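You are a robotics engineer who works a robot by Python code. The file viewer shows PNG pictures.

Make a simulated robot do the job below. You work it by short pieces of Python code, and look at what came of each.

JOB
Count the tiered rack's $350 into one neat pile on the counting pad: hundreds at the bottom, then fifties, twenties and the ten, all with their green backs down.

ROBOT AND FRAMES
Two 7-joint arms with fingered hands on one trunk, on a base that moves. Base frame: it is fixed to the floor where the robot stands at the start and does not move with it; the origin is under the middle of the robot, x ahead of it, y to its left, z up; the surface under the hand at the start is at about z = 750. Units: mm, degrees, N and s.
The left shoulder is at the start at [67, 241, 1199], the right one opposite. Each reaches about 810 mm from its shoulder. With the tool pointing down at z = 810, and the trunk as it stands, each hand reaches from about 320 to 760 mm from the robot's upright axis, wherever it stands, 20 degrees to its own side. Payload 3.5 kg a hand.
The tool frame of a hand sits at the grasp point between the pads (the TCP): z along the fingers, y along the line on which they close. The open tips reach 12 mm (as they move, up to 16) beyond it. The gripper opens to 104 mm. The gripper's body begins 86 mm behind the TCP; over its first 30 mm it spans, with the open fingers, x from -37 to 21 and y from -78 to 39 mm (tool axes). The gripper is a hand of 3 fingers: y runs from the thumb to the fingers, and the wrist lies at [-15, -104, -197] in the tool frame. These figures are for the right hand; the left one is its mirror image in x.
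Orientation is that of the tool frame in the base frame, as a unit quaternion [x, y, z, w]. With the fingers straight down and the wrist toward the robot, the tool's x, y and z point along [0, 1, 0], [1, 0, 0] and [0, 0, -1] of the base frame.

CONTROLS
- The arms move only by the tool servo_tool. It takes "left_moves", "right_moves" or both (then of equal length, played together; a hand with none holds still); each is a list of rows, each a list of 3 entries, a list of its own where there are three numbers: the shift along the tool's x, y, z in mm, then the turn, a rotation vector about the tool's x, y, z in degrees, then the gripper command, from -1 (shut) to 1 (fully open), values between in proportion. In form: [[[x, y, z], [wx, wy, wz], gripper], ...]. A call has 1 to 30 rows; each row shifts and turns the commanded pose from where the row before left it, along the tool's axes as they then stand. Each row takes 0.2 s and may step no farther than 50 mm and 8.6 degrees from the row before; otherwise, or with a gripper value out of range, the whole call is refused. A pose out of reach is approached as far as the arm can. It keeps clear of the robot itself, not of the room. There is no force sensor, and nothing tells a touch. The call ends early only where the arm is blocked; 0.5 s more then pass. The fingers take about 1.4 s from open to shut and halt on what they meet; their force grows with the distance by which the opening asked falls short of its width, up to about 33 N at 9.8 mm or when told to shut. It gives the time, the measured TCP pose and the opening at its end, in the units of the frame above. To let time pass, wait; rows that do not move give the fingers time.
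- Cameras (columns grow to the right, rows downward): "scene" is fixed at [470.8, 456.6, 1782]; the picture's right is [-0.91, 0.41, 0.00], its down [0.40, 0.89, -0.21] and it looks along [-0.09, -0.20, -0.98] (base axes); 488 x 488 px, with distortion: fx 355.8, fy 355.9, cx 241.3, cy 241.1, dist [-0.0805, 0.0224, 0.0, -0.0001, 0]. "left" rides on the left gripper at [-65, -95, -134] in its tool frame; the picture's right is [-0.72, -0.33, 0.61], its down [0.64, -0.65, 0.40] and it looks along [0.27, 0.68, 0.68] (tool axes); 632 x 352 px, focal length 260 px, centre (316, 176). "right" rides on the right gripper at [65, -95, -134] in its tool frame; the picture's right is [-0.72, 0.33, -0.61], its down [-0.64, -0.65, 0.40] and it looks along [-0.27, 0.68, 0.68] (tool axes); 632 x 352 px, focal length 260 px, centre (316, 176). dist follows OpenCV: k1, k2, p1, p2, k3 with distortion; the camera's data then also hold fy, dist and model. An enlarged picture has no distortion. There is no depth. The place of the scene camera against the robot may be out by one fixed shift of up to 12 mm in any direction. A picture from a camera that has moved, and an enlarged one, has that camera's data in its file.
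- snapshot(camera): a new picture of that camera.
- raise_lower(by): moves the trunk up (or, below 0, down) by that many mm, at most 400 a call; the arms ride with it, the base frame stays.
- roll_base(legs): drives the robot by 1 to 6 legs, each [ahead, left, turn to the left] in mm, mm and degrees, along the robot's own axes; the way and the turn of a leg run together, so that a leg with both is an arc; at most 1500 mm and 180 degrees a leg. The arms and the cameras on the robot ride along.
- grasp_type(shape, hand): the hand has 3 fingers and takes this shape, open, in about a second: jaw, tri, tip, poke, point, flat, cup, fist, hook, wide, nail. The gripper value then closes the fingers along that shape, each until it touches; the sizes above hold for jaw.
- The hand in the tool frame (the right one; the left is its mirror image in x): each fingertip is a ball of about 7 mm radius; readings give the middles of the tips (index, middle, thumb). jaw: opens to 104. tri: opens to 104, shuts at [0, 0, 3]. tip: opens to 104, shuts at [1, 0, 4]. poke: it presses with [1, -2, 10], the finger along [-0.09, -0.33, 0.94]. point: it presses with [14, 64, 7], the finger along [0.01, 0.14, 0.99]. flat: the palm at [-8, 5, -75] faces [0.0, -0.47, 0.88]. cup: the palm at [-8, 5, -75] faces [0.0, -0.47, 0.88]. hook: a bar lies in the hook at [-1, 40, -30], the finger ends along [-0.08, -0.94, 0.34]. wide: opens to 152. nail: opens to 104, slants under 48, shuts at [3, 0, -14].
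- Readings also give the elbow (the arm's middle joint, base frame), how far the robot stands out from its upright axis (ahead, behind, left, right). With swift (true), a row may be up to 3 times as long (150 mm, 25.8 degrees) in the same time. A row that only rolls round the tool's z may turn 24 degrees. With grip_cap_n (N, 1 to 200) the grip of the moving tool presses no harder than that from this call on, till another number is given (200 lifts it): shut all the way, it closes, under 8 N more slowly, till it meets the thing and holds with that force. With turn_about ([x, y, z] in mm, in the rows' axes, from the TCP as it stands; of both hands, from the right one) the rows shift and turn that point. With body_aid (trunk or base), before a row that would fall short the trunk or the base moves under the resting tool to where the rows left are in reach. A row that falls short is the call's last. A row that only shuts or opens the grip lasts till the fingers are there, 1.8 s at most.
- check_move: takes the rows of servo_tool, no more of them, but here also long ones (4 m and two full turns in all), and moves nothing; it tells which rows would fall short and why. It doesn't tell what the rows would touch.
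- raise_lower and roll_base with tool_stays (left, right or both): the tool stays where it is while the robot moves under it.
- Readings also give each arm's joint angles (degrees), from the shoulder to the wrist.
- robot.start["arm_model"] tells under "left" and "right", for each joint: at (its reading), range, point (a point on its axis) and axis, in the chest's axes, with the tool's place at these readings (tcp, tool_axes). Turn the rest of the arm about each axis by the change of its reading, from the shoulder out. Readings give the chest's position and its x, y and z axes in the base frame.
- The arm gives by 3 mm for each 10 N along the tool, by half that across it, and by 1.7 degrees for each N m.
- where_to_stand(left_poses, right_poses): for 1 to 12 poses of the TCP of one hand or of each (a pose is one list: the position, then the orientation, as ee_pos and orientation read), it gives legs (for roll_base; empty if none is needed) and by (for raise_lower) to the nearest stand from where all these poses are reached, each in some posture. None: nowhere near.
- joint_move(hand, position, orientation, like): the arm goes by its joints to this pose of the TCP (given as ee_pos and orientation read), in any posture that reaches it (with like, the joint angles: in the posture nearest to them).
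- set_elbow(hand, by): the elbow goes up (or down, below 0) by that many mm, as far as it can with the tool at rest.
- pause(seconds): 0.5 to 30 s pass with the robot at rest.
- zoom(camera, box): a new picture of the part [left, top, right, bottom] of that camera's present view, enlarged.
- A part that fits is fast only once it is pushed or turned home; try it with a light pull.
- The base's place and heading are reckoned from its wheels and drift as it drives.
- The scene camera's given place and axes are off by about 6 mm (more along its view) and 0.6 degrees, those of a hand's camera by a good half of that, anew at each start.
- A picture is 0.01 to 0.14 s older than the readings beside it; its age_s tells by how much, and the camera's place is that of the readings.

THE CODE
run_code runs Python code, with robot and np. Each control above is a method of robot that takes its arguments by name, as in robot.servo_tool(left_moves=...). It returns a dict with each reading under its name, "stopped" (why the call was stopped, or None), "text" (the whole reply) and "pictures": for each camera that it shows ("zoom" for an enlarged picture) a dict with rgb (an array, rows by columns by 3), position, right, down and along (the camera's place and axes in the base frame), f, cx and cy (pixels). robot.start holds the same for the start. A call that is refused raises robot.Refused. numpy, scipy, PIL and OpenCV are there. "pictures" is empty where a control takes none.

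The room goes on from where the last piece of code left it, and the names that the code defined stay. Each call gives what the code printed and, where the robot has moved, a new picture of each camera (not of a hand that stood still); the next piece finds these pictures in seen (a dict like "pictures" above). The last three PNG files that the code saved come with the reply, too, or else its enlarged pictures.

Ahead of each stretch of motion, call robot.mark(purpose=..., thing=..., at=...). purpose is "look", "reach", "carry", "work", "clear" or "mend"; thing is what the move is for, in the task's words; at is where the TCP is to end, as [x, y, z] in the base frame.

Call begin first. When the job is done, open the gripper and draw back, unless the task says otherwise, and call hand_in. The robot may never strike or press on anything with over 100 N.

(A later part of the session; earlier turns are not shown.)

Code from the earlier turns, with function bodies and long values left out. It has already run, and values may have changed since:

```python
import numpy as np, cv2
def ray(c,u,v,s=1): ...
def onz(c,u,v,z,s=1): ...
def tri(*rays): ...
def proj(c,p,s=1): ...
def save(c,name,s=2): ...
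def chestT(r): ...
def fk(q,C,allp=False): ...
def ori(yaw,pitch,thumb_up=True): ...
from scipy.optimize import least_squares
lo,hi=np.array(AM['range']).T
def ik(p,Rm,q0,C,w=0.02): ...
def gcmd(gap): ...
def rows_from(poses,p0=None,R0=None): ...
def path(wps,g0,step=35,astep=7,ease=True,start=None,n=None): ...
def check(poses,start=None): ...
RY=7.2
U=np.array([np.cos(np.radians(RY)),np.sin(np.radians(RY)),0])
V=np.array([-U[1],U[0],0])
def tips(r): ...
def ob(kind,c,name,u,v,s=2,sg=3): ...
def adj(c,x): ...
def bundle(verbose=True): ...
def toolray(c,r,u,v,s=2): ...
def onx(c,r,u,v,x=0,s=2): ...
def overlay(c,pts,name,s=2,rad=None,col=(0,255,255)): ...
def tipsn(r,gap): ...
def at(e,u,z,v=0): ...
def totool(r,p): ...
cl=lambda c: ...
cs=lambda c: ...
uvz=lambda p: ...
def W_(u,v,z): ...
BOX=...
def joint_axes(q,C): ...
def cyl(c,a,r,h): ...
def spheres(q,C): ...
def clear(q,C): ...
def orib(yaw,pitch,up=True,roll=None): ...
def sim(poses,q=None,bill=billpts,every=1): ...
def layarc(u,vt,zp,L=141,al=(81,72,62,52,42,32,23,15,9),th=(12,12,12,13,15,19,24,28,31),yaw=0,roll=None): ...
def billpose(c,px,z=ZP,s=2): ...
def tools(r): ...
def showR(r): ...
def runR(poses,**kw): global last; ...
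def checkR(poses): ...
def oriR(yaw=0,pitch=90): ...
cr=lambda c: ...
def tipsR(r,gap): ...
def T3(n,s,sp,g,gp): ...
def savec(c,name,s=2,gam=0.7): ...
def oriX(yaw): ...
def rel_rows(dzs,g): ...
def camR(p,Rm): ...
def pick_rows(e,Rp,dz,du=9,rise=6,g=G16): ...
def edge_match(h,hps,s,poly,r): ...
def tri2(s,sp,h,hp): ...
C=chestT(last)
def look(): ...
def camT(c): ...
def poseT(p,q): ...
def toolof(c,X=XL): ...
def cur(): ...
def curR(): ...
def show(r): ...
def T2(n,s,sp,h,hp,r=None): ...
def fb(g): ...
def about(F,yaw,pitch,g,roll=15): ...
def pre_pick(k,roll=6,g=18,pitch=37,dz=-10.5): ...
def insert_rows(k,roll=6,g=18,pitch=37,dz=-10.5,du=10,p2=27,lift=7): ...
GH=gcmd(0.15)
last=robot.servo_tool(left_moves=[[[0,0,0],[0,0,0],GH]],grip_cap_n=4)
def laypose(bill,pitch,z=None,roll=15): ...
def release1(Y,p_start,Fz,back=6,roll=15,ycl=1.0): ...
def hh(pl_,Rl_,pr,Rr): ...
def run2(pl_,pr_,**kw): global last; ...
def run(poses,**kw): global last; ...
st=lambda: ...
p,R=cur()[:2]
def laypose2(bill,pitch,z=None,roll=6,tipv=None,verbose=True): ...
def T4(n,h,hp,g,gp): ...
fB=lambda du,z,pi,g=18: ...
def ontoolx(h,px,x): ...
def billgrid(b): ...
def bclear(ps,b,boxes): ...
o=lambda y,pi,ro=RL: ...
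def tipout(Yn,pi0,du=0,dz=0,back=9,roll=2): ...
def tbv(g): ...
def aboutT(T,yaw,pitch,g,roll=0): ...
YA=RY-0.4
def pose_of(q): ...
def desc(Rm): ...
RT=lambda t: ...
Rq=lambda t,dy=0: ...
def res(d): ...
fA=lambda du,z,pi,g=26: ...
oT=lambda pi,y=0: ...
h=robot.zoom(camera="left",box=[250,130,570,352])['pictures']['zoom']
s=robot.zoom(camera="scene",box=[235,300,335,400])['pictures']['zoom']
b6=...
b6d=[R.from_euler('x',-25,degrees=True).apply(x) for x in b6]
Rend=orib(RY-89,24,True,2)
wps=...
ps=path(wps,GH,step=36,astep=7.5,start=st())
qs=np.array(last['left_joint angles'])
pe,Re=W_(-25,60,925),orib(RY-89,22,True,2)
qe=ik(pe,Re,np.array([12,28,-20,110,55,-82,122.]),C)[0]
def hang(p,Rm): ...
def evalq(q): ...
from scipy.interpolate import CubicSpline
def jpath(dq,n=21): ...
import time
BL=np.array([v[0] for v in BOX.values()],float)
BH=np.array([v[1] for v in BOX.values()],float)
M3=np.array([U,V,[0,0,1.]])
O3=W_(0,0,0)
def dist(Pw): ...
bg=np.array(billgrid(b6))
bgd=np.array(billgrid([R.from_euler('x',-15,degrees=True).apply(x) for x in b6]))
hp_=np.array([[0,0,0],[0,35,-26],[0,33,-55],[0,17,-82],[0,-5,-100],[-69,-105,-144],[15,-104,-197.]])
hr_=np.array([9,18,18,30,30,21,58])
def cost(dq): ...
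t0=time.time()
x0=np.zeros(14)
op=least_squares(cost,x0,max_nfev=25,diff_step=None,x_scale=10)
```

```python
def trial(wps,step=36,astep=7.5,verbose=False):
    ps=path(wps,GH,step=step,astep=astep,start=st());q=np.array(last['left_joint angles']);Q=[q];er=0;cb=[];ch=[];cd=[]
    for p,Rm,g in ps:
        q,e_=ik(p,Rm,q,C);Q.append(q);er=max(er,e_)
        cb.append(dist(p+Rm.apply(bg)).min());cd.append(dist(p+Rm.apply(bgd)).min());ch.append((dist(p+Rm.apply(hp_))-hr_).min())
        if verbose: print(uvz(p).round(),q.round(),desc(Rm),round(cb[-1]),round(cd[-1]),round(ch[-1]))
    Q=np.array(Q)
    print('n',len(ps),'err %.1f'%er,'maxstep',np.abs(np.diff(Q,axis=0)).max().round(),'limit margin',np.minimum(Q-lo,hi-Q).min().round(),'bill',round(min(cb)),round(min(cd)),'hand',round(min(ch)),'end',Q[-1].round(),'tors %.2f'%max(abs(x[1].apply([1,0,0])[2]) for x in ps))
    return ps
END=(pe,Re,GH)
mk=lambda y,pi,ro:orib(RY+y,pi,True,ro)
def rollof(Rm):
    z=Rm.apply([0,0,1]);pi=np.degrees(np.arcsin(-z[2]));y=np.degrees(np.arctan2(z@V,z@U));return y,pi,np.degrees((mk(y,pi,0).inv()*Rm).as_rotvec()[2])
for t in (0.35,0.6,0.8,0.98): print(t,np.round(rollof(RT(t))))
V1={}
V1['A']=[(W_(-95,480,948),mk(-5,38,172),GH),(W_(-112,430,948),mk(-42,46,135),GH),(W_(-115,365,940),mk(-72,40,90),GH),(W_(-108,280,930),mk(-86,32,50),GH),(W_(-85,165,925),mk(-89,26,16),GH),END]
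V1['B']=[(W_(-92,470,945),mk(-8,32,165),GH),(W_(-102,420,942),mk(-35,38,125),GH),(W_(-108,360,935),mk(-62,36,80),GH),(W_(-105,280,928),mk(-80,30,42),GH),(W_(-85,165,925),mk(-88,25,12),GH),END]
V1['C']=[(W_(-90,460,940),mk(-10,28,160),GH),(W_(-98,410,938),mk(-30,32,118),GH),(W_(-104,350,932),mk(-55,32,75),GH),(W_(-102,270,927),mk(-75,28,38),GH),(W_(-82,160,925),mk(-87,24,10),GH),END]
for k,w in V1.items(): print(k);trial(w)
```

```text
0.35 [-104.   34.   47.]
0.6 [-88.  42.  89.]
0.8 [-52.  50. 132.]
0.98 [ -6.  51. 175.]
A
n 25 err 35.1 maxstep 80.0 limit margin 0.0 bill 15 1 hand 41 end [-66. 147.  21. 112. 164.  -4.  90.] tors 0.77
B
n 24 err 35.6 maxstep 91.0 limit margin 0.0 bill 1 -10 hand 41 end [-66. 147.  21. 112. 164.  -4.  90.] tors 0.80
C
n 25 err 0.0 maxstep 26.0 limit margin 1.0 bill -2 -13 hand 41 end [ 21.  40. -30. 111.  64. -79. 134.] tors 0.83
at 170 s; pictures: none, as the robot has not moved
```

```python
BOX2=dict(BOX);BOX2['disp']=([15,190,750],[300,305,1000]);BOX2['dbase']=([-43,199,700],[87,299,828])
BL=np.array([v[0] for v in BOX2.values()],float);BH=np.array([v[1] for v in BOX2.values()],float)
psC=trial(V1['C'],verbose=True)
q=qs.copy();QC=[q]
for p,Rm,g in psC: q,_=ik(p,Rm,q,C);QC.append(q)
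QC=np.array(QC)
tk=np.linspace(0,1,6)
def jp2(x,n=27):
    K=np.vstack([qs,x.reshape(-1,7)]);return CubicSpline(tk,K,bc_type='natural')(np.linspace(0,1,n))
def cost2(x):
    Q=jp2(x);r=[];PP=[];RR=[]
    for i,q in enumerate(Q):
        p,Rm=pose_of(q);PP.append(p);RR.append(Rm)
        r.append(3*max(0,45-(dist(p+Rm.apply(hp_))-hr_).min()))
        r.append(3*max(0,32-dist(p+Rm.apply(bg)).min()))
        r.append(3*max(0,22-dist(p+Rm.apply(bgd)).min()))
        r.append(100*max(0,abs(Rm.apply([1,0,0])[2])-0.75))
        r+=list(2*np.maximum(0,np.maximum(lo+12-q,q-hi+10)))
    r+=list(0.35*np.linalg.norm(np.diff(PP,axis=0),axis=1))
    r+=[1.5*np.degrees((RR[i].inv()*RR[i+1]).magnitude()) for i in range(len(Q)-1)]
    r+=list(1.0*np.diff(Q,axis=0).ravel())
    r+=list(3*(PP[-1]-pe))+list(10*np.degrees((RR[-1]*Re.inv()).as_rotvec()))
    return np.array(r)
x0=np.array([QC[int(round(t*(len(QC)-1)))] for t in tk[1:]]).ravel()
t0=time.time();op=least_squares(cost2,x0,max_nfev=40,x_scale=10);print(time.time()-t0,op.cost)
for q in jp2(op.x,19):
    p,Rm=pose_of(q);print(uvz(p).round(),q.round(),desc(Rm),round((dist(p+Rm.apply(hp_))-hr_).min()),round(dist(p+Rm.apply(bg)).min()),round(dist(p+Rm.apply(bgd)).min()))
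```

```text
[-69. 485. 925.] [-30.  22.  34.  81.  -3.  48.  42.] pitch 23 yaw -2 y.z 0.92 x.z -0.06 36 72 119
[-82. 473. 935.] [-36.  21.  34.  89.  -1.  42.  48.] pitch 26 yaw -5 y.z 0.88 x.z -0.17 35 72 130
[-90. 462. 940.] [-40.  21.  34.  95.   2.  37.  53.] pitch 28 yaw -9 y.z 0.84 x.z -0.29 32 62 136
[-92. 451. 940.] [-42.  22.  33.  99.   4.  32.  57.] pitch 30 yaw -13 y.z 0.78 x.z -0.39 27 49 137
[-93. 441. 940.] [-45.  22.  32. 103.   7.  26.  61.] pitch 31 yaw -17 y.z 0.70 x.z -0.49 29 39 138
[-95. 432. 939.] [-47.  23.  31. 106.  10.  21.  65.] pitch 32 yaw -21 y.z 0.62 x.z -0.58 34 34 139
[-96. 422. 939.] [-49.  24.  30. 109.  13.  17.  69.] pitch 32 yaw -25 y.z 0.52 x.z -0.67 48 37 140
[-98. 412. 938.] [-51.  26.  29. 112.  16.  13.  72.] pitch 32 yaw -29 y.z 0.42 x.z -0.74 41 49 142
[-99. 401. 937.] [-54.  28.  29. 115.  20.   7.  76.] pitch 33 yaw -34 y.z 0.30 x.z -0.78 26 56 140
[-100.  390.  936.] [-56.  31.  29. 118.  23.   2.  80.] pitch 34 yaw -39 y.z 0.18 x.z -0.81 11 42 134
[-101.  379.  935.] [-59.  35.  29. 120.  27.  -3.  84.] pitch 34 yaw -44 y.z 0.06 x.z -0.83 -5 27 129
[-103.  366.  934.] [-61.  39.  29. 122.  32.  -6.  88.] pitch 33 yaw -49 y.z -0.07 x.z -0.83 0 10 124
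[-104.  353.  932.] [-63.  43.  29. 123.  37.  -9.  92.] pitch 32 yaw -54 y.z -0.19 x.z -0.82 0 -8 119
[-105.  338.  931.] [-64.  47.  30. 125.  41. -14.  95.] pitch 32 yaw -59 y.z -0.31 x.z -0.79 -2 -8 112
[-105.  322.  930.] [-65.  52.  31. 127.  46. -19.  99.] pitch 32 yaw -63 y.z -0.43 x.z -0.73 8 -13 104
[-104.  304.  929.] [-64.  56.  30. 128.  51. -24. 102.] pitch 31 yaw -68 y.z -0.54 x.z -0.67 17 0 96
[-103.  285.  928.] [-63.  61.  29. 128.  57. -28. 106.] pitch 29 yaw -72 y.z -0.64 x.z -0.60 28 -1 87
[-101.  262.  927.] [-59.  67.  26. 128.  61. -31. 111.] pitch 28 yaw -76 y.z -0.72 x.z -0.51 50 21 80
[-98. 232. 926.] [-50.  75.  16. 128.  62. -34. 122.] pitch 27 yaw -80 y.z -0.79 x.z -0.41 66 42 76
[-92. 199. 925.] [-24.  70.  -3. 128.  67. -48. 123.] pitch 26 yaw -83 y.z -0.85 x.z -0.30 73 58 71
[-84. 166. 925.] [ -7.  62. -13. 125.  69. -61. 125.] pitch 24 yaw -86 y.z -0.89 x.z -0.18 81 62 67
[-72. 135. 925.] [  2.  56. -19. 123.  68. -68. 129.] pitch 24 yaw -88 y.z -0.91 x.z -0.13 94 64 59
[-56. 105. 925.] [ 11.  49. -24. 119.  66. -73. 131.] pitch 23 yaw -88 y.z -0.92 x.z -0.09 95 66 42
[-36.  75. 925.] [ 18.  43. -28. 114.  65. -78. 133.] pitch 22 yaw -89 y.z -0.92 x.z -0.05 94 66 29
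[-25.  60. 925.] [ 21.  40. -30. 111.  64. -79. 134.] pitch 22 yaw -89 y.z -0.93 x.z -0.03 94 65 27
n 25 err 0.0 maxstep 26.0 limit margin 1.0 bill -5 -13 hand 27 end [ 21.  40. -30. 111.  64. -79. 134.] tors 0.83
5.312297821044922 5870.863227615381
[-63. 492. 921.] [-27.  23.  34.  77.  -4.  52.  40.] pitch 22 yaw -0 y.z 0.93 x.z 0.00 115 34 72
[-78. 478. 931.] [-34.  22.  34.  86.  -2.  45.  45.] pitch 26 yaw -4 y.z 0.90 x.z -0.11 125 32 69
[-90. 462. 939.] [-40.  22.  34.  94.   0.  38.  51.] pitch 29 yaw -9 y.z 0.85 x.z -0.23 136 32 61
[-97. 445. 944.] [-45.  22.  33. 102.   3.  30.  56.] pitch 32 yaw -13 y.z 0.77 x.z -0.35 144 35 50
[-99. 429. 941.] [-48.  23.  32. 107.   7.  23.  61.] pitch 34 yaw -19 y.z 0.67 x.z -0.48 143 32 39
[-97. 416. 932.] [-50.  24.  30. 111.  10.  14.  66.] pitch 36 yaw -24 y.z 0.54 x.z -0.59 135 47 37
[-98. 407. 920.] [-51.  25.  29. 114.  15.   6.  70.] pitch 38 yaw -29 y.z 0.39 x.z -0.68 129 39 37
[-106.  400.  914.] [-53.  26.  29. 118.  19.  -3.  74.] pitch 39 yaw -33 y.z 0.23 x.z -0.74 131 33 49
[-125.  395.  919.] [-57.  24.  31. 123.  25. -12.  78.] pitch 40 yaw -36 y.z 0.06 x.z -0.77 142 33 57
[-145.  382.  932.] [-62.  23.  35. 130.  31. -20.  82.] pitch 39 yaw -40 y.z -0.10 x.z -0.77 159 32 57
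[-153.  353.  947.] [-64.  24.  36. 136.  39. -26.  87.] pitch 35 yaw -46 y.z -0.28 x.z -0.77 162 32 27
[-144.  302.  957.] [-63.  29.  34. 139.  46. -32.  94.] pitch 27 yaw -55 y.z -0.50 x.z -0.74 141 43 25
[-127.  235.  962.] [-56.  38.  26. 139.  55. -36. 104.] pitch 17 yaw -64 y.z -0.72 x.z -0.63 118 65 37
[-115.  180.  960.] [-45.  48.  15. 136.  62. -39. 114.] pitch 11 yaw -71 y.z -0.87 x.z -0.46 107 95 86
[-105.  154.  946.] [-31.  56.   3. 131.  68. -43. 123.] pitch 10 yaw -76 y.z -0.94 x.z -0.28 91 99 96
[-91. 147. 930.] [-18.  59.  -8. 127.  70. -49. 130.] pitch 14 yaw -77 y.z -0.96 x.z -0.15 74 93 88
[-73. 134. 918.] [ -5.  56. -17. 122.  69. -58. 134.] pitch 17 yaw -79 y.z -0.95 x.z -0.08 60 92 70
[-53. 103. 915.] [  7.  49. -24. 118.  66. -67. 136.] pitch 19 yaw -82 y.z -0.94 x.z -0.05 46 91 61
[-33.  56. 925.] [ 20.  40. -31. 114.  62. -78. 137.] pitch 22 yaw -87 y.z -0.93 x.z -0.04 38 95 66
at 170 s; pictures: none, as the robot has not moved
```

```python
def cost3(x):
    Q=jp2(x);r=[];PP=[];RR=[]
    for i,q in enumerate(Q):
        p,Rm=pose_of(q);PP.append(p);RR.append(Rm)
        r.append(3*max(0,40-(dist(p+Rm.apply(hp_))-hr_).min()))
        r.append(3*max(0,32-dist(p+Rm.apply(bg)).min()))
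        r.append(3*max(0,24-dist(p+Rm.apply(bgd)).min()))
        r.append(100*max(0,abs(Rm.apply([1,0,0])[2])-0.78))
        r+=list(3*np.maximum(0,np.maximum(lo+14-q,q-hi+10)))
    PP=np.array(PP);rv=np.array([np.degrees((RR[i+1]*RR[i].inv()).as_rotvec()) for i in range(len(Q)-1)])
    r+=list(0.4*np.diff(PP,axis=0).ravel())+list(2.0*np.diff(PP,2,axis=0).ravel())
    r+=list(1.5*rv.ravel())+list(6*np.diff(rv,axis=0).ravel())
    r+=list(1.0*np.diff(Q,axis=0).ravel())
    r+=list(3*(PP[-1]-pe))+list(10*np.degrees((RR[-1]*Re.inv()).as_rotvec()))
    return np.array(r)
best=[]
wH=[(W_(-60,480,975),mk(-8,30,160),GH),(W_(-62,450,1000),mk(-22,36,118),GH),(W_(-78,400,1000),mk(-45,36,75),GH),(W_(-95,300,975),mk(-70,30,38),GH),(W_(-82,160,940),mk(-87,24,10),GH),END]
psH=trial(wH)
q=qs.copy();QH=[q]
for p,Rm,g in psH: q,_=ik(p,Rm,q,C);QH.append(q)
QH=np.array(QH)
for x0 in (op.x,np.array([QH[int(round(t*(len(QH)-1)))] for t in tk[1:]]).ravel()):
    o3=least_squares(cost3,x0,max_nfev=60,x_scale=10);print(o3.cost);best.append(o3)
o3=min(best,key=lambda o:o.cost)
for q in jp2(o3.x,19):
    p,Rm=pose_of(q);print(uvz(p).round(),q.round(),desc(Rm),round((dist(p+Rm.apply(hp_))-hr_).min()),round(dist(p+Rm.apply(bg)).min()),round(dist(p+Rm.apply(bgd)).min()))
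```

```text
n 25 err 6.6 maxstep 71.0 limit margin 0.0 bill -6 -7 hand 27 end [-66. 147.  21. 112. 164.  -4.  90.] tors 0.79
4957.088762823261
7400.587981740225
[-63. 492. 921.] [-27.  23.  34.  77.  -4.  52.  40.] pitch 22 yaw -0 y.z 0.93 x.z 0.00 115 34 72
[-70. 480. 929.] [-32.  21.  33.  86.   1.  43.  44.] pitch 24 yaw -2 y.z 0.90 x.z -0.16 121 37 74
[-79. 468. 936.] [-36.  18.  33.  94.   6.  34.  48.] pitch 26 yaw -5 y.z 0.84 x.z -0.33 129 36 72
[-89. 456. 943.] [-40.  16.  33. 103.  12.  25.  51.] pitch 28 yaw -8 y.z 0.74 x.z -0.49 139 33 63
[-102.  446.  949.] [-44.  13.  34. 112.  18.  14.  54.] pitch 30 yaw -10 y.z 0.61 x.z -0.62 150 34 57
[-116.  436.  952.] [-48.  10.  36. 120.  24.   2.  56.] pitch 33 yaw -14 y.z 0.45 x.z -0.71 161 35 52
[-132.  423.  954.] [-51.   7.  38. 127.  30.  -9.  57.] pitch 36 yaw -19 y.z 0.27 x.z -0.76 172 51 49
[-146.  406.  952.] [-53.   6.  40. 132.  37. -21.  59.] pitch 38 yaw -26 y.z 0.09 x.z -0.78 181 68 49
[-157.  388.  947.] [-54.   8.  42. 135.  44. -32.  62.] pitch 39 yaw -35 y.z -0.10 x.z -0.77 178 52 74
[-163.  368.  940.] [-54.  11.  43. 136.  50. -41.  65.] pitch 39 yaw -45 y.z -0.28 x.z -0.73 169 30 48
[-162.  343.  935.] [-53.  15.  42. 136.  55. -49.  71.] pitch 36 yaw -55 y.z -0.44 x.z -0.68 157 35 20
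[-152.  311.  932.] [-50.  20.  38. 135.  57. -56.  78.] pitch 32 yaw -63 y.z -0.58 x.z -0.62 133 35 20
[-136.  272.  931.] [-44.  26.  32. 135.  58. -61.  86.] pitch 28 yaw -69 y.z -0.69 x.z -0.55 108 45 16
[-119.  231.  931.] [-37.  31.  24. 134.  57. -65.  96.] pitch 25 yaw -73 y.z -0.77 x.z -0.48 92 75 49
[-101.  193.  929.] [-28.  35.  15. 133.  56. -69. 105.] pitch 23 yaw -77 y.z -0.83 x.z -0.40 79 81 67
[-84. 158. 926.] [-18.  37.   5. 129.  55. -73. 114.] pitch 22 yaw -79 y.z -0.87 x.z -0.32 67 83 67
[-66. 123. 923.] [ -7.  37.  -5. 125.  56. -76. 121.] pitch 20 yaw -82 y.z -0.91 x.z -0.22 59 97 66
[-48.  89. 922.] [  5.  36. -14. 119.  58. -80. 127.] pitch 20 yaw -85 y.z -0.93 x.z -0.13 41 99 67
[-31.  57. 925.] [ 17.  35. -24. 113.  60. -83. 133.] pitch 22 yaw -88 y.z -0.93 x.z -0.04 35 95 66
at 170 s; pictures: none, as the robot has not moved
```

```python
Qf=jp2(o3.x,19)
wF=[(*pose_of(q),GH) for q in Qf[1:]]
psF=trial(wF,step=34,astep=7,verbose=True)
ck=robot.check_move(left_moves=rows_from(psF,*st()));print(ck['text'])
```

```text
[-65. 487. 923.] [-28.  22.  34.  80.  -3.  49.  42.] pitch 23 yaw -1 y.z 0.92 x.z -0.06 37 73 116
[-70. 480. 929.] [-31.  20.  34.  86.  -1.  43.  45.] pitch 24 yaw -2 y.z 0.90 x.z -0.17 37 74 121
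[-76. 472. 934.] [-34.  18.  34.  91.   2.  37.  49.] pitch 25 yaw -4 y.z 0.86 x.z -0.28 36 74 126
[-82. 464. 938.] [-37.  16.  34.  97.   4.  31.  52.] pitch 26 yaw -6 y.z 0.81 x.z -0.38 37 70 132
[-88. 457. 943.] [-39.  15.  34. 102.   7.  25.  55.] pitch 27 yaw -7 y.z 0.75 x.z -0.47 33 64 138
[-95. 451. 946.] [-42.  13.  34. 107.   9.  19.  57.] pitch 29 yaw -9 y.z 0.68 x.z -0.56 35 59 144
[-103.  445.  949.] [-44.  11.  35. 112.  12.  13.  60.] pitch 30 yaw -11 y.z 0.60 x.z -0.63 33 57 151
[-111.  439.  952.] [-46.  10.  36. 117.  15.   6.  62.] pitch 32 yaw -12 y.z 0.50 x.z -0.69 32 57 157
[-121.  433.  953.] [-49.   9.  36. 122.  17.  -1.  65.] pitch 34 yaw -15 y.z 0.40 x.z -0.73 39 49 164
[-130.  424.  954.] [-51.   9.  37. 126.  20.  -8.  68.] pitch 35 yaw -18 y.z 0.29 x.z -0.76 51 48 171
[-139.  414.  953.] [-54.  10.  37. 130.  23. -14.  71.] pitch 37 yaw -22 y.z 0.18 x.z -0.78 60 50 177
[-148.  404.  951.] [-57.  11.  38. 133.  27. -19.  74.] pitch 38 yaw -27 y.z 0.06 x.z -0.78 66 51 181
[-155.  392.  948.] [-59.  14.  38. 134.  31. -24.  77.] pitch 39 yaw -33 y.z -0.05 x.z -0.77 57 66 180
[-160.  380.  944.] [-61.  17.  38. 135.  36. -28.  79.] pitch 39 yaw -39 y.z -0.17 x.z -0.76 40 70 175
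[-163.  367.  940.] [-63.  21.  38. 136.  41. -31.  82.] pitch 39 yaw -45 y.z -0.28 x.z -0.73 30 46 169
[-163.  352.  936.] [-63.  25.  38. 136.  47. -35.  84.] pitch 37 yaw -52 y.z -0.39 x.z -0.70 33 24 161
[-159.  332.  934.] [-63.  29.  37. 136.  52. -38.  86.] pitch 35 yaw -58 y.z -0.49 x.z -0.66 36 21 151
[-151.  308.  932.] [-60.  33.  35. 135.  55. -43.  90.] pitch 32 yaw -63 y.z -0.59 x.z -0.61 35 20 131
[-139.  277.  931.] [-54.  37.  31. 135.  57. -48.  95.] pitch 29 yaw -68 y.z -0.67 x.z -0.56 40 17 111
[-126.  247.  931.] [-47.  40.  25. 135.  57. -52. 101.] pitch 26 yaw -72 y.z -0.74 x.z -0.51 66 31 98
[-113.  217.  930.] [-39.  42.  18. 134.  57. -57. 107.] pitch 24 yaw -75 y.z -0.79 x.z -0.45 79 58 88
[-99. 187. 929.] [-29.  43.  11. 132.  56. -62. 112.] pitch 23 yaw -77 y.z -0.84 x.z -0.39 80 67 78
[-84. 158. 926.] [-19.  42.   3. 129.  56. -68. 117.] pitch 22 yaw -79 y.z -0.87 x.z -0.32 83 67 67
[-69. 129. 923.] [ -9.  39.  -4. 126.  56. -74. 121.] pitch 21 yaw -81 y.z -0.90 x.z -0.24 97 66 63
[-54. 100. 923.] [  1.  36. -10. 121.  57. -80. 125.] pitch 20 yaw -84 y.z -0.92 x.z -0.16 98 67 46
[-39.  71. 923.] [ 10.  31. -16. 116.  56. -86. 128.] pitch 21 yaw -86 y.z -0.93 x.z -0.08 96 67 36
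[-31.  57. 925.] [ 14.  29. -18. 113.  56. -89. 130.] pitch 22 yaw -88 y.z -0.93 x.z -0.04 95 66 35
n 27 err 0.0 maxstep 10.0 limit margin 3.0 bill 30 17 hand 35 end [ 14.  29. -18. 113.  56. -89. 130.] tors 0.78
every row is in reach
left fingertips at the last pose, as now bent (base frame): [[414.0, 126.0, 921.0], [397.0, 124.0, 920.0], [407.0, 121.0, 930.0]]
at 170 s; pictures: scene
```

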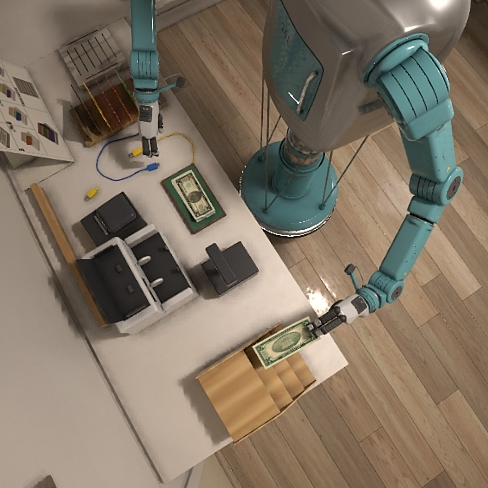

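```python
run(psF)
r_=look()
s=robot.zoom(camera="scene",box=[150,125,260,235])['pictures']['zoom'];save(s,'a.png');r_=(s,r_[1],r_[2])
```

```text
t 175.6 stopped None uvz [-33.2  56.5 924.3] pitch 22.0 yaw -88.2 xz -2.5 gap 0.0 q [12.2, 23.9, -13.5, 113.4, 52.4, -93.8, 126.3] tips [[-6.5, 2.0, 3.4], [11.3, 2.4, 3.6], [1.5, -8.0, 4.4]]
 err uvz [-2.9 -1.6  0.2]
at 176 s; pictures: scene, left, b.png, c.png, a.png
```

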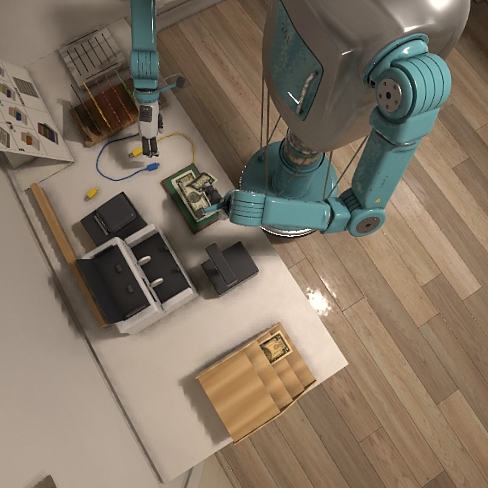

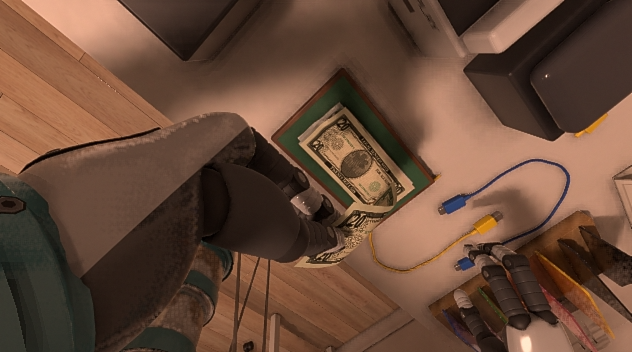

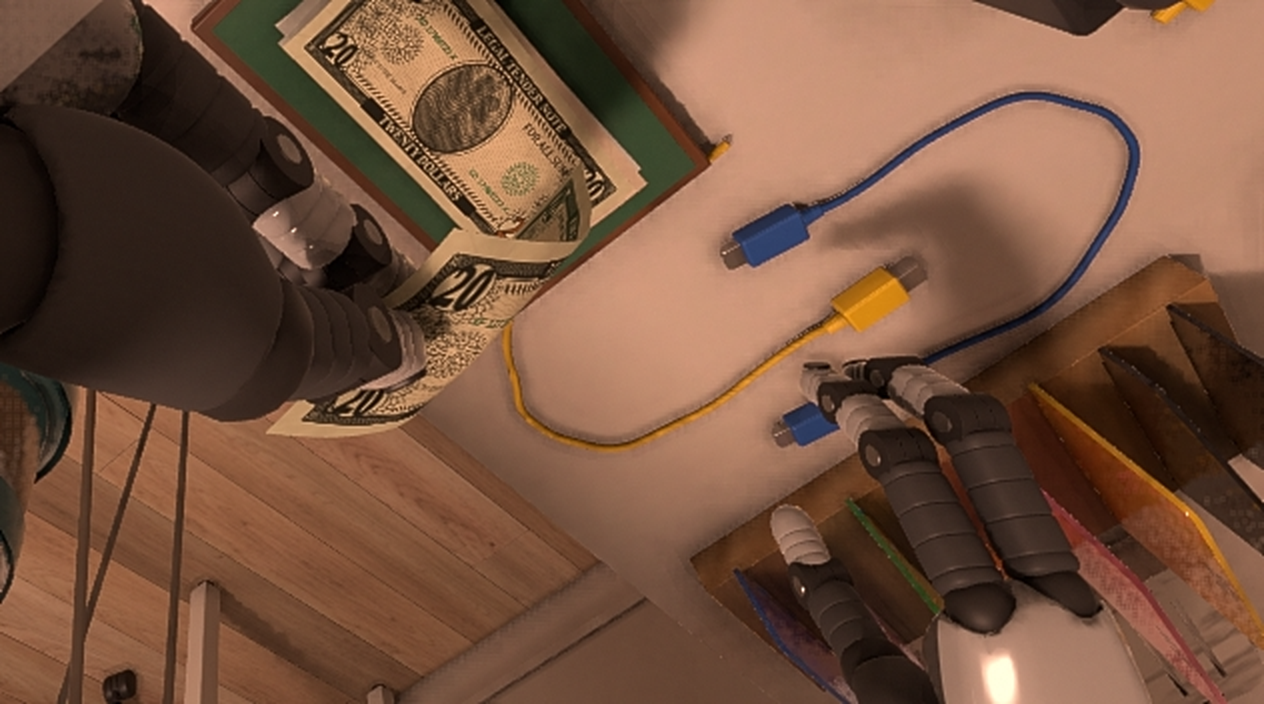

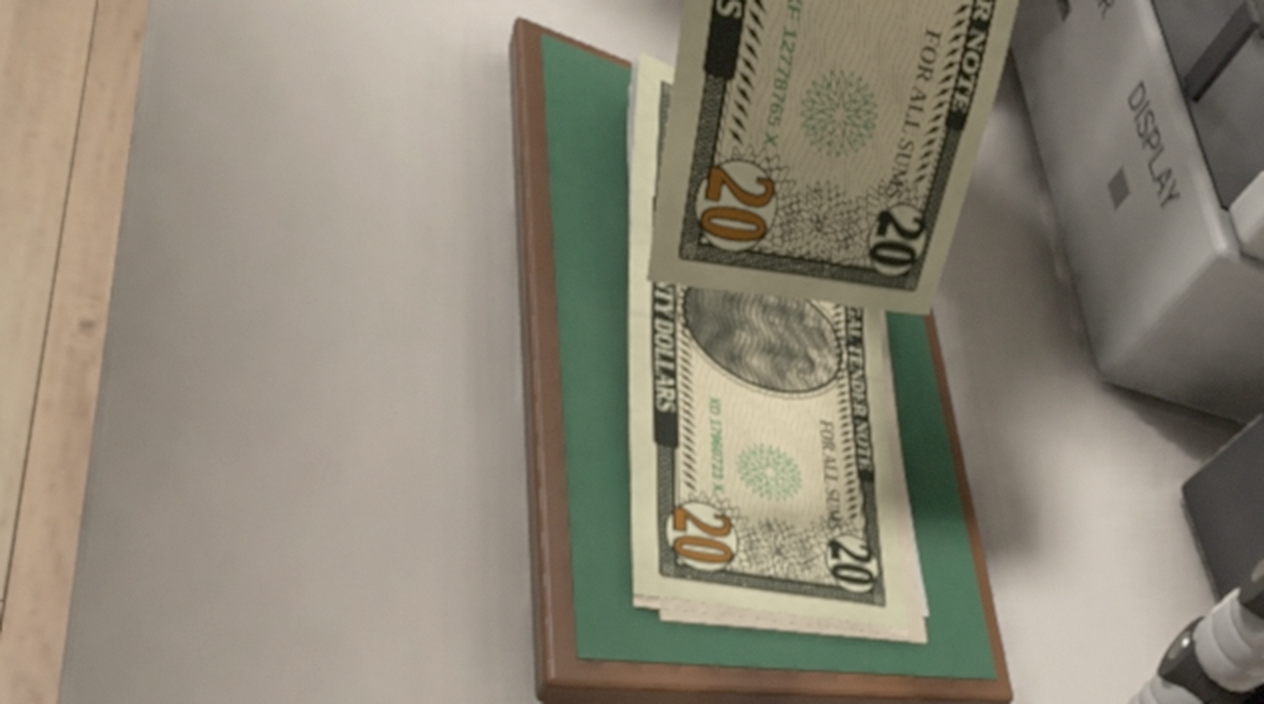

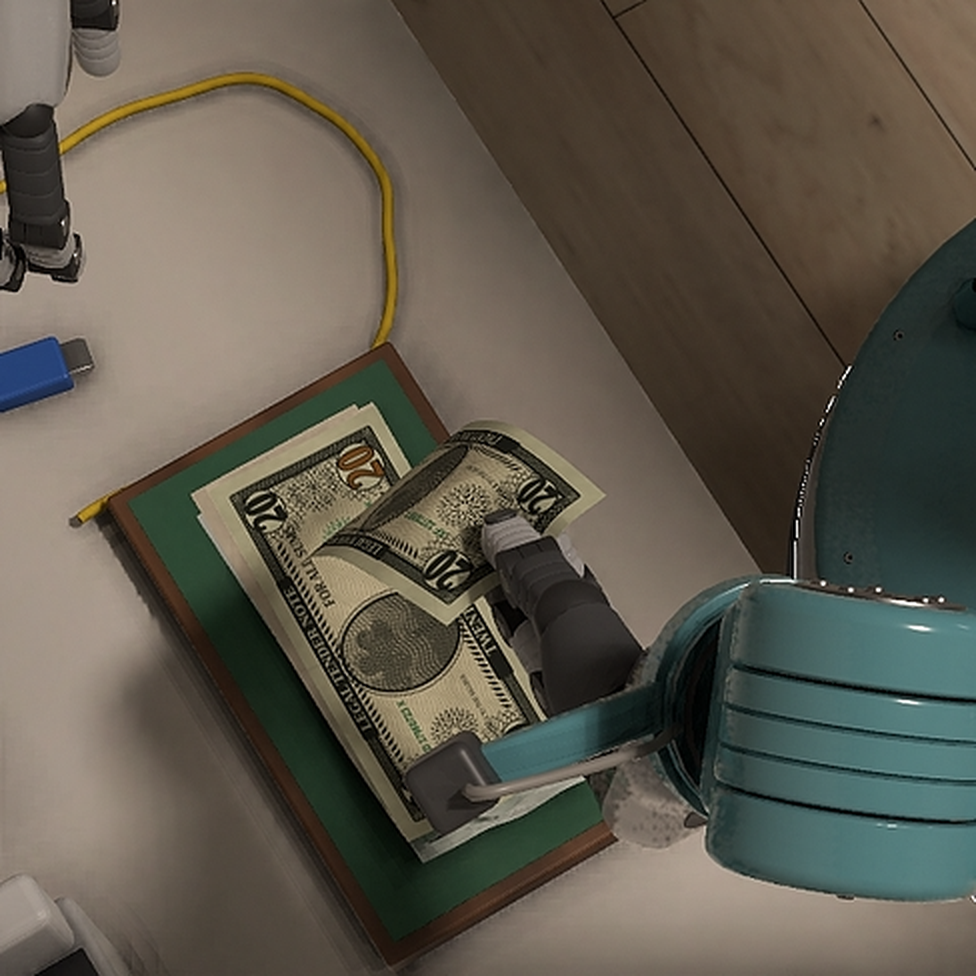

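```python
s,h,g=r_
tb_=T4('tip back',h,(582,163),g,(931,313))
tf_=T4('tip front',h,(497,235),g,(648,280))
hf_=T2('held front',s,(605,494),h,(266,433));hb_=T2('held back',s,(447,625),h,(453,229))
hz=robot.zoom(camera="left",box=[340,160,430,240])['pictures']['zoom'];save(hz,'b.png')
gw=robot.snapshot(camera="right")['pictures']['right'];save(gw,'c.png')
print(np.linalg.norm(tb_-tf_))
```

```text
tip back [ 17.2 -25.1 817.8] [1.2, 1.2] tool [-44.6  70.7 116.8]
tip front [-34.2 -31.2 805.9] [9.5, 9.5] tool [  7.4  77.7 125.2]
held front [-65.1  52.8 936. ] [1.3, 1.3] tool [ 31.  -12.1  -2.5]
held back [ -5.9  63.  936.1] [1.6, 1.6] tool [-28.3  -6.3 -10.1]
53.14447410135629
at 176 s; pictures: b.png, c.png
```

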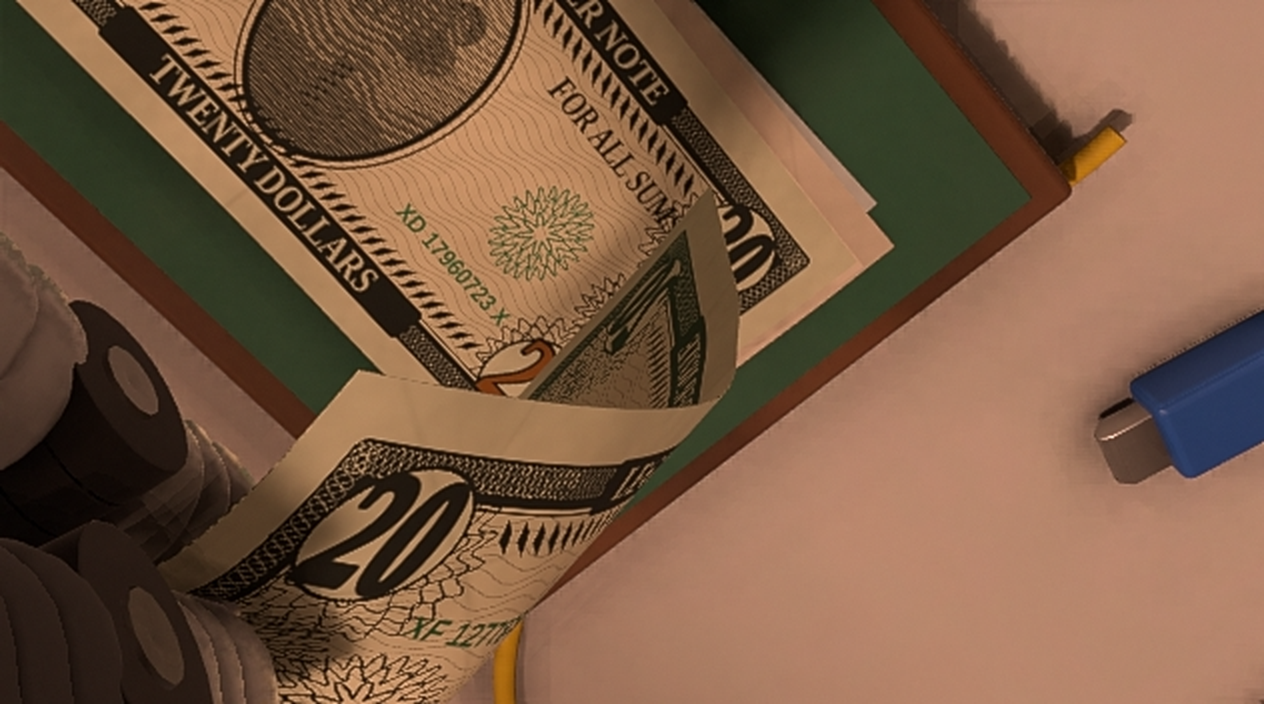

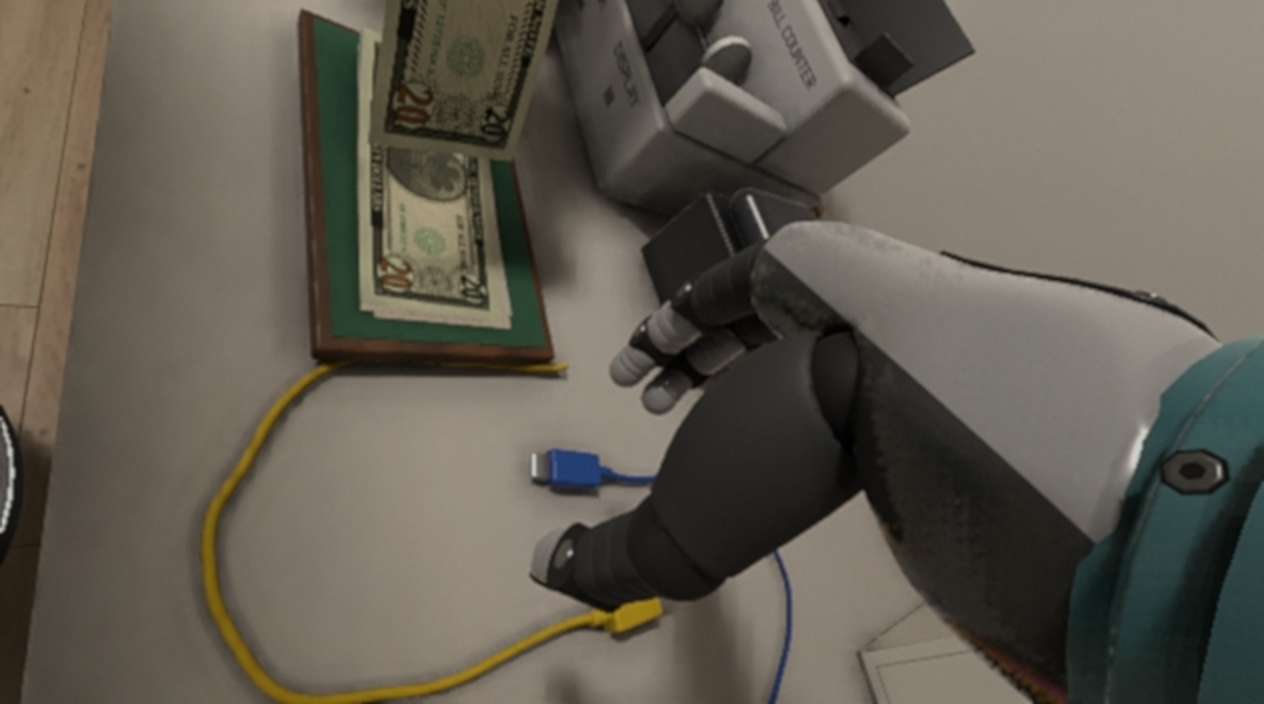

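```python
p0,R0=cur();T=toolof(h)
pb_=p0+R0.apply(tb_)
o,d=ray(cr(g),648,280,2);d=d/np.linalg.norm(d)
bq=d@(o-pb_);cq=(o-pb_)@(o-pb_)-65.5**2
print('disc',bq*bq-cq)
o1,d1=ray(cl(hz),708,190,2);_,d2=ray(cl(hz),520,397,2);nn=np.cross(d1,d2)
pf_=o+d*((o1-o)@nn)/(d@nn);print(uvz(pf_),np.linalg.norm(pf_-pb_),totool(T,pf_))
b7=[tb_,totool(T,pf_),hf_,hb_]
Yl=RY-94.5;RL=2
arc=[(52,134,22),(44,139,22),(36,143,24),(28,145,27),(20,146,31),(14,146,35)]
Rm=orib(Yl,22,True,RL);tc=Rm.apply((b7[0]+b7[1])/2);print('tip off',tc@U,tc@V,tc[2],'edge',(Rm.apply(b7[0]-b7[1])@M3.T))
wa=[(W_(-2.5,-86+L*np.cos(np.radians(a)),770.5+L*np.sin(np.radians(a))),orib(Yl,pi,True,RL),GH) for a,L,pi in arc]
sim(wa,bill=[]);
```

```text
disc 522.7364513227949
[-46.5 -38.  815.3] 64.98731622563751 [ 19.3  66.  127.6]
tip off 8.107961322772466 -88.78197365619879 -108.71965533306536 edge [64.7  5.9  1.7]
0 [ -2.5  -3.5 876.1] [ 21.  16. -22.  93.  48. -88. 117.] 0.0 (np.float64(58.0), 'wrist', 'panel') bill 0 
1 [ -2.5  14.  867.1] [ 20.  18. -21.  93.  50. -87. 115.] 0.0 (np.float64(41.5), 'wrist', 'panel') bill 0 
2 [ -2.5  29.7 854.6] [ 20.  19. -21.  92.  49. -86. 113.] 0.0 (np.float64(30.0), 'flange', 'panel') bill 0 
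3 [ -2.5  42.  838.6] [ 19.  20. -22.  91.  47. -86. 113.] 0.0 (np.float64(21.7), 'wrist', 'panel') bill 0 
4 [ -2.5  51.2 820.4] [ 20.  20. -23.  89.  44. -85. 113.] 0.0 (np.float64(20.3), 'wrist', 'panel') bill 0 
5 [ -2.5  55.7 805.8] [ 20.  20. -25.  88.  40. -85. 114.] 0.0 (np.float64(25.3), 'flange', 'panel') bill 0
at 176 s; pictures: none, as the robot has not moved
```

```python
Yl=RY-96.5;RL=2
arc=[(51,140.5,22),(44,142,22),(36,144,24),(28,146,28),(20,147,32),(14,146.5,35)]
wa=[(W_(-0.5,-86.5+L*np.cos(np.radians(a)),770.5+L*np.sin(np.radians(a))),orib(Yl,pi,True,RL),GH) for a,L,pi in arc]
ps=path([(wa[0][0]+np.array([0,0,14]),wa[0][1],GH),wa[0]],GH,step=22,start=st())+[wa[1],wa[2],wa[3]]
sim(ps+wa[4:],bill=[])
run(ps)
r_=look()
```

```text
0 [-23.7  42.4 924.1] [ 15.  22. -16. 110.  52. -94. 126.] 0.0 (np.float64(57.7), 'back', 'panel') bill 0 
1 [-10.7  19.7 917. ] [ 19.  19. -19. 104.  51. -93. 123.] 0.0 (np.float64(67.5), 'flange', 'panel') bill 0 
2 [ -2.7   5.8 905.3] [ 22.  18. -21.  98.  50. -92. 120.] 0.0 (np.float64(66.6), 'flange', 'panel') bill 0 
3 [ -0.5   1.9 890.9] [ 23.  17. -22.  94.  51. -90. 116.] 0.0 (np.float64(60.2), 'flange', 'panel') bill 0 
4 [ -0.5   1.9 879.7] [ 23.  17. -22.  93.  50. -89. 115.] 0.0 (np.float64(53.5), 'wrist', 'panel') bill 0 
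5 [ -0.5  15.6 869.1] [ 22.  18. -21.  91.  51. -88. 113.] 0.0 (np.float64(38.5), 'wrist', 'panel') bill 0 
6 [ -0.5  30.  855.1] [ 21.  19. -21.  90.  50. -87. 111.] 0.0 (np.float64(26.5), 'flange', 'panel') bill 0 
7 [ -0.5  42.4 839. ] [ 21.  20. -23.  89.  47. -87. 112.] 0.0 (np.float64(21.7), 'wrist', 'panel') bill 0 
8 [ -0.5  51.6 820.8] [ 21.  20. -25.  88.  44. -86. 112.] 0.0 (np.float64(19.8), 'flange', 'panel') bill 0 
9 [ -0.5  55.6 805.9] [ 21.  20. -26.  86.  41. -85. 112.] 0.0 (np.float64(21.8), 'flange', 'panel') bill 0 
t 177.6 stopped None uvz [ -1.6  41.8 837.9] pitch 27.7 yaw -96.4 xz -1.9 gap 0.0 q [20.6, 20.0, -22.6, 89.8, 47.4, -86.5, 111.4] tips [[-6.5, 2.0, 3.4], [11.3, 2.4, 3.6], [1.5, -8.0, 4.4]]
 err uvz [-1.8  0.3  1. ]
at 178 s; pictures: scene, left, a.png, b.png, c.png
```

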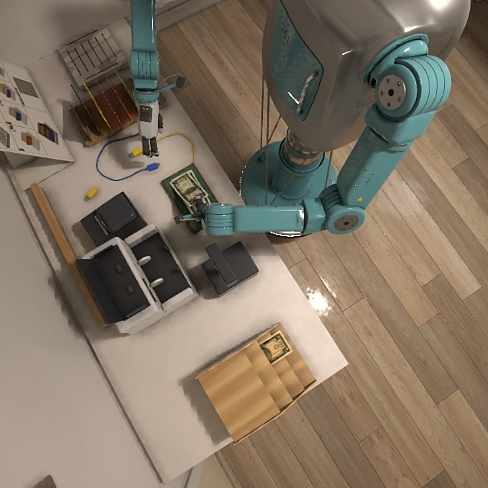

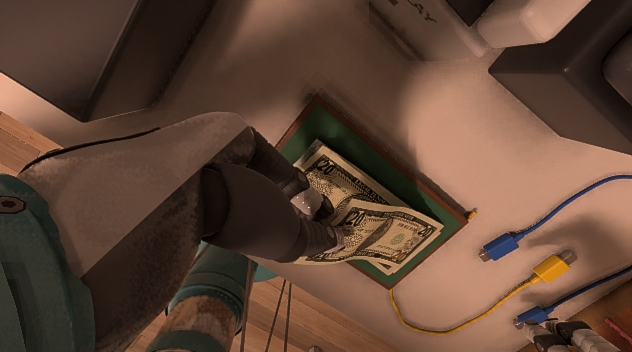

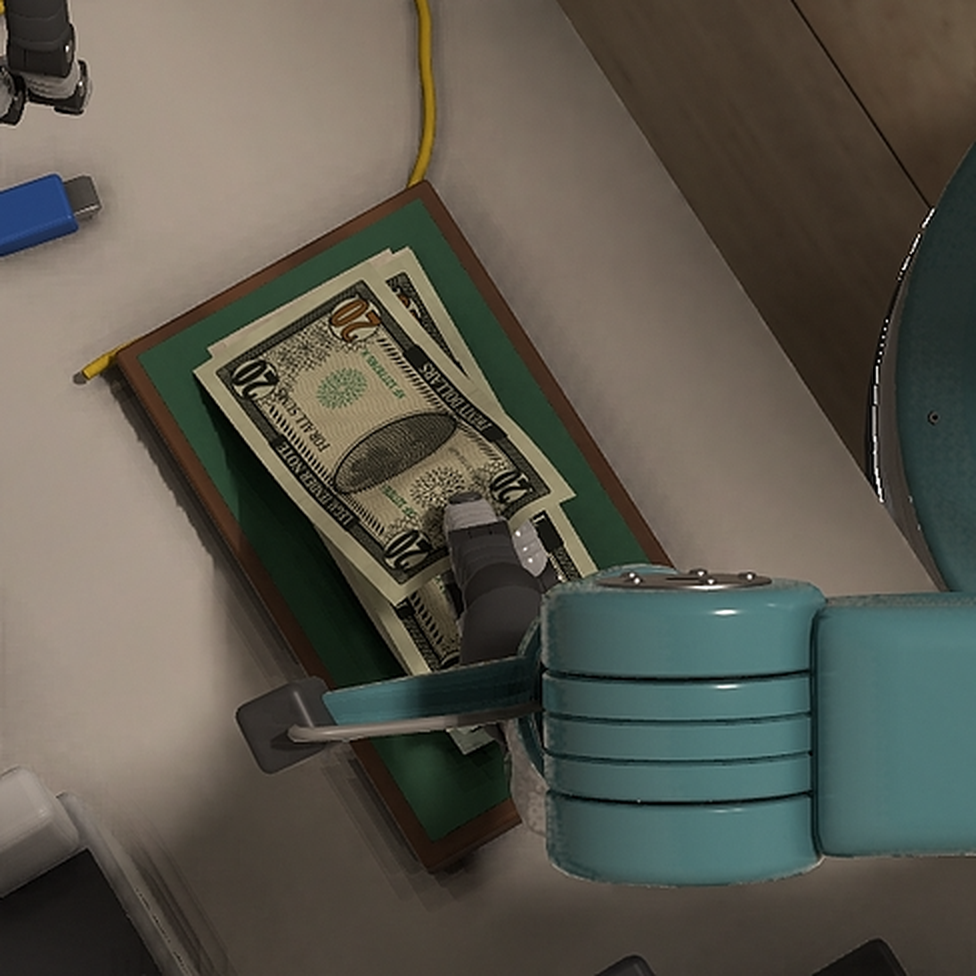

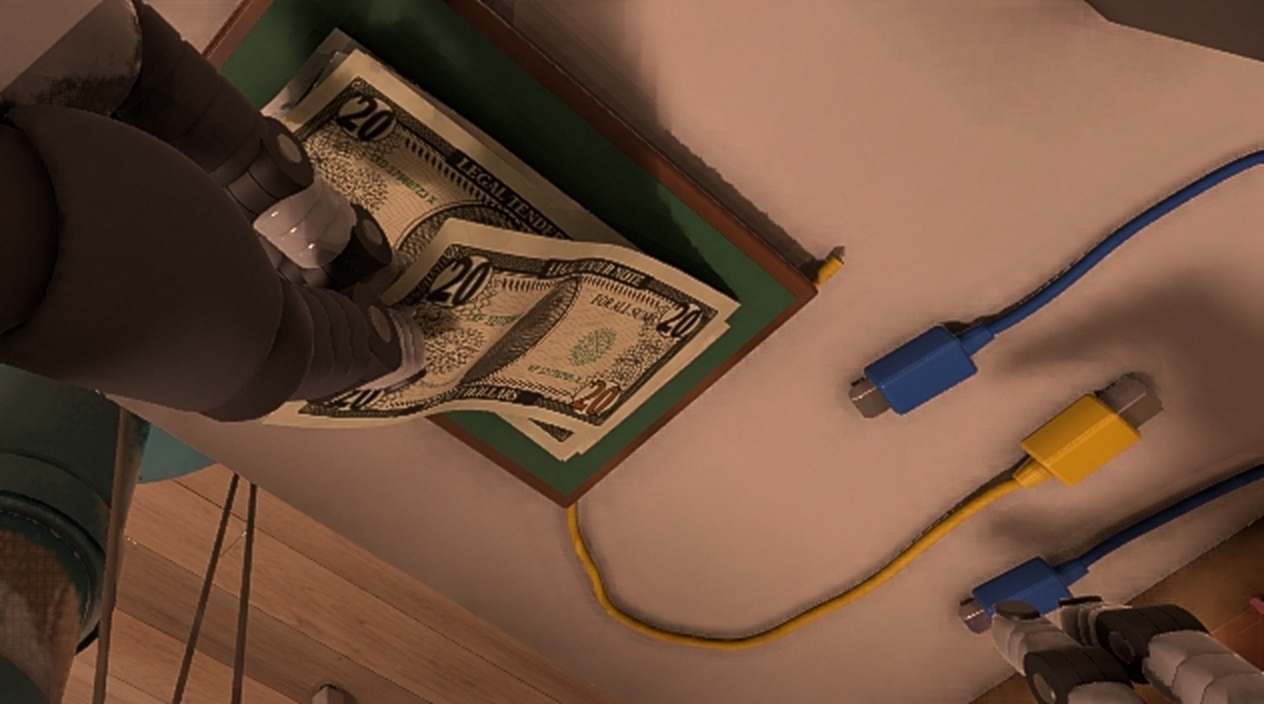

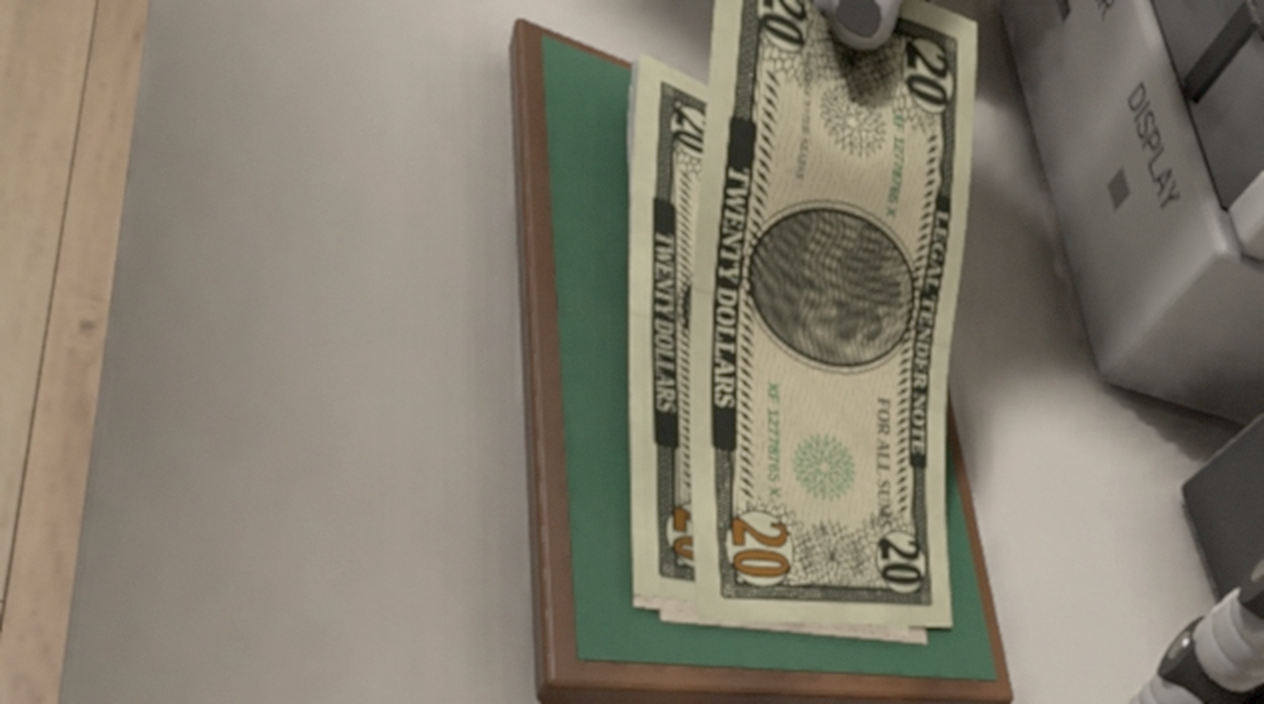

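```python
s,h,g=r_
T3('tip back',s,(193,372),g,(952,627));T3('tip front',s,(369,259),g,(697,615))
T3('held back',s,(392,605),g,(977,21));T2('held back',s,(392,605),h,(446,217));T2('held front',s,(576,496),h,(263,423))
```

```text
tip back [ 40.2 -85.2 767. ] [0.1, 0.1]
tip front [-26.9 -88.6 767.7] [0.4, 0.4]
held back [ 28.6  45.2 850.1] [0.5, 0.5]
held back [ 28.7  50.1 859. ] [2.0, 2.0] tool [-30.4 -10.6 -18.5]
held front [-32.9  45.5 850.4] [0.9, 0.9] tool [ 30.3 -10.6  -4.2]
at 178 s; pictures: none, as the robot has not moved
```

```python
Yl=RY-98.6
arc=[(23,146.5,31,-97.5),(18,146.5,34,-98.4),(14,146,36,-98.6)]
ps=[(W_(-0.3,-86.5+L*np.cos(np.radians(a)),770.5+L*np.sin(np.radians(a))),orib(RY+y,pi,True,RL),GH) for a,L,pi,y in arc]
sim(ps,bill=[])
run(ps)
r_=look()
```

```text
0 [ -0.3  48.4 827.7] [ 22.  20. -24.  88.  45. -87. 111.] 0.0 (np.float64(20.3), 'wrist', 'panel') bill 0 
1 [ -0.3  52.8 815.8] [ 22.  20. -26.  87.  43. -86. 111.] 0.0 (np.float64(21.0), 'flange', 'panel') bill 0 
2 [ -0.3  55.2 805.8] [ 23.  20. -27.  86.  41. -86. 111.] 0.0 (np.float64(22.7), 'flange', 'panel') bill 0 
t 178.7 stopped None uvz [  0.4  54.4 804.8] pitch 36.3 yaw -98.6 xz -1.6 gap 0.0 q [22.5, 19.7, -27.2, 85.6, 40.4, -86.0, 110.9] tips [[-6.5, 2.0, 3.4], [11.3, 2.4, 3.6], [1.5, -8.0, 4.4]]
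 err uvz [ 0.2 -0.6 -1.1]
at 179 s; pictures: scene, left, a.png, b.png, c.png
```

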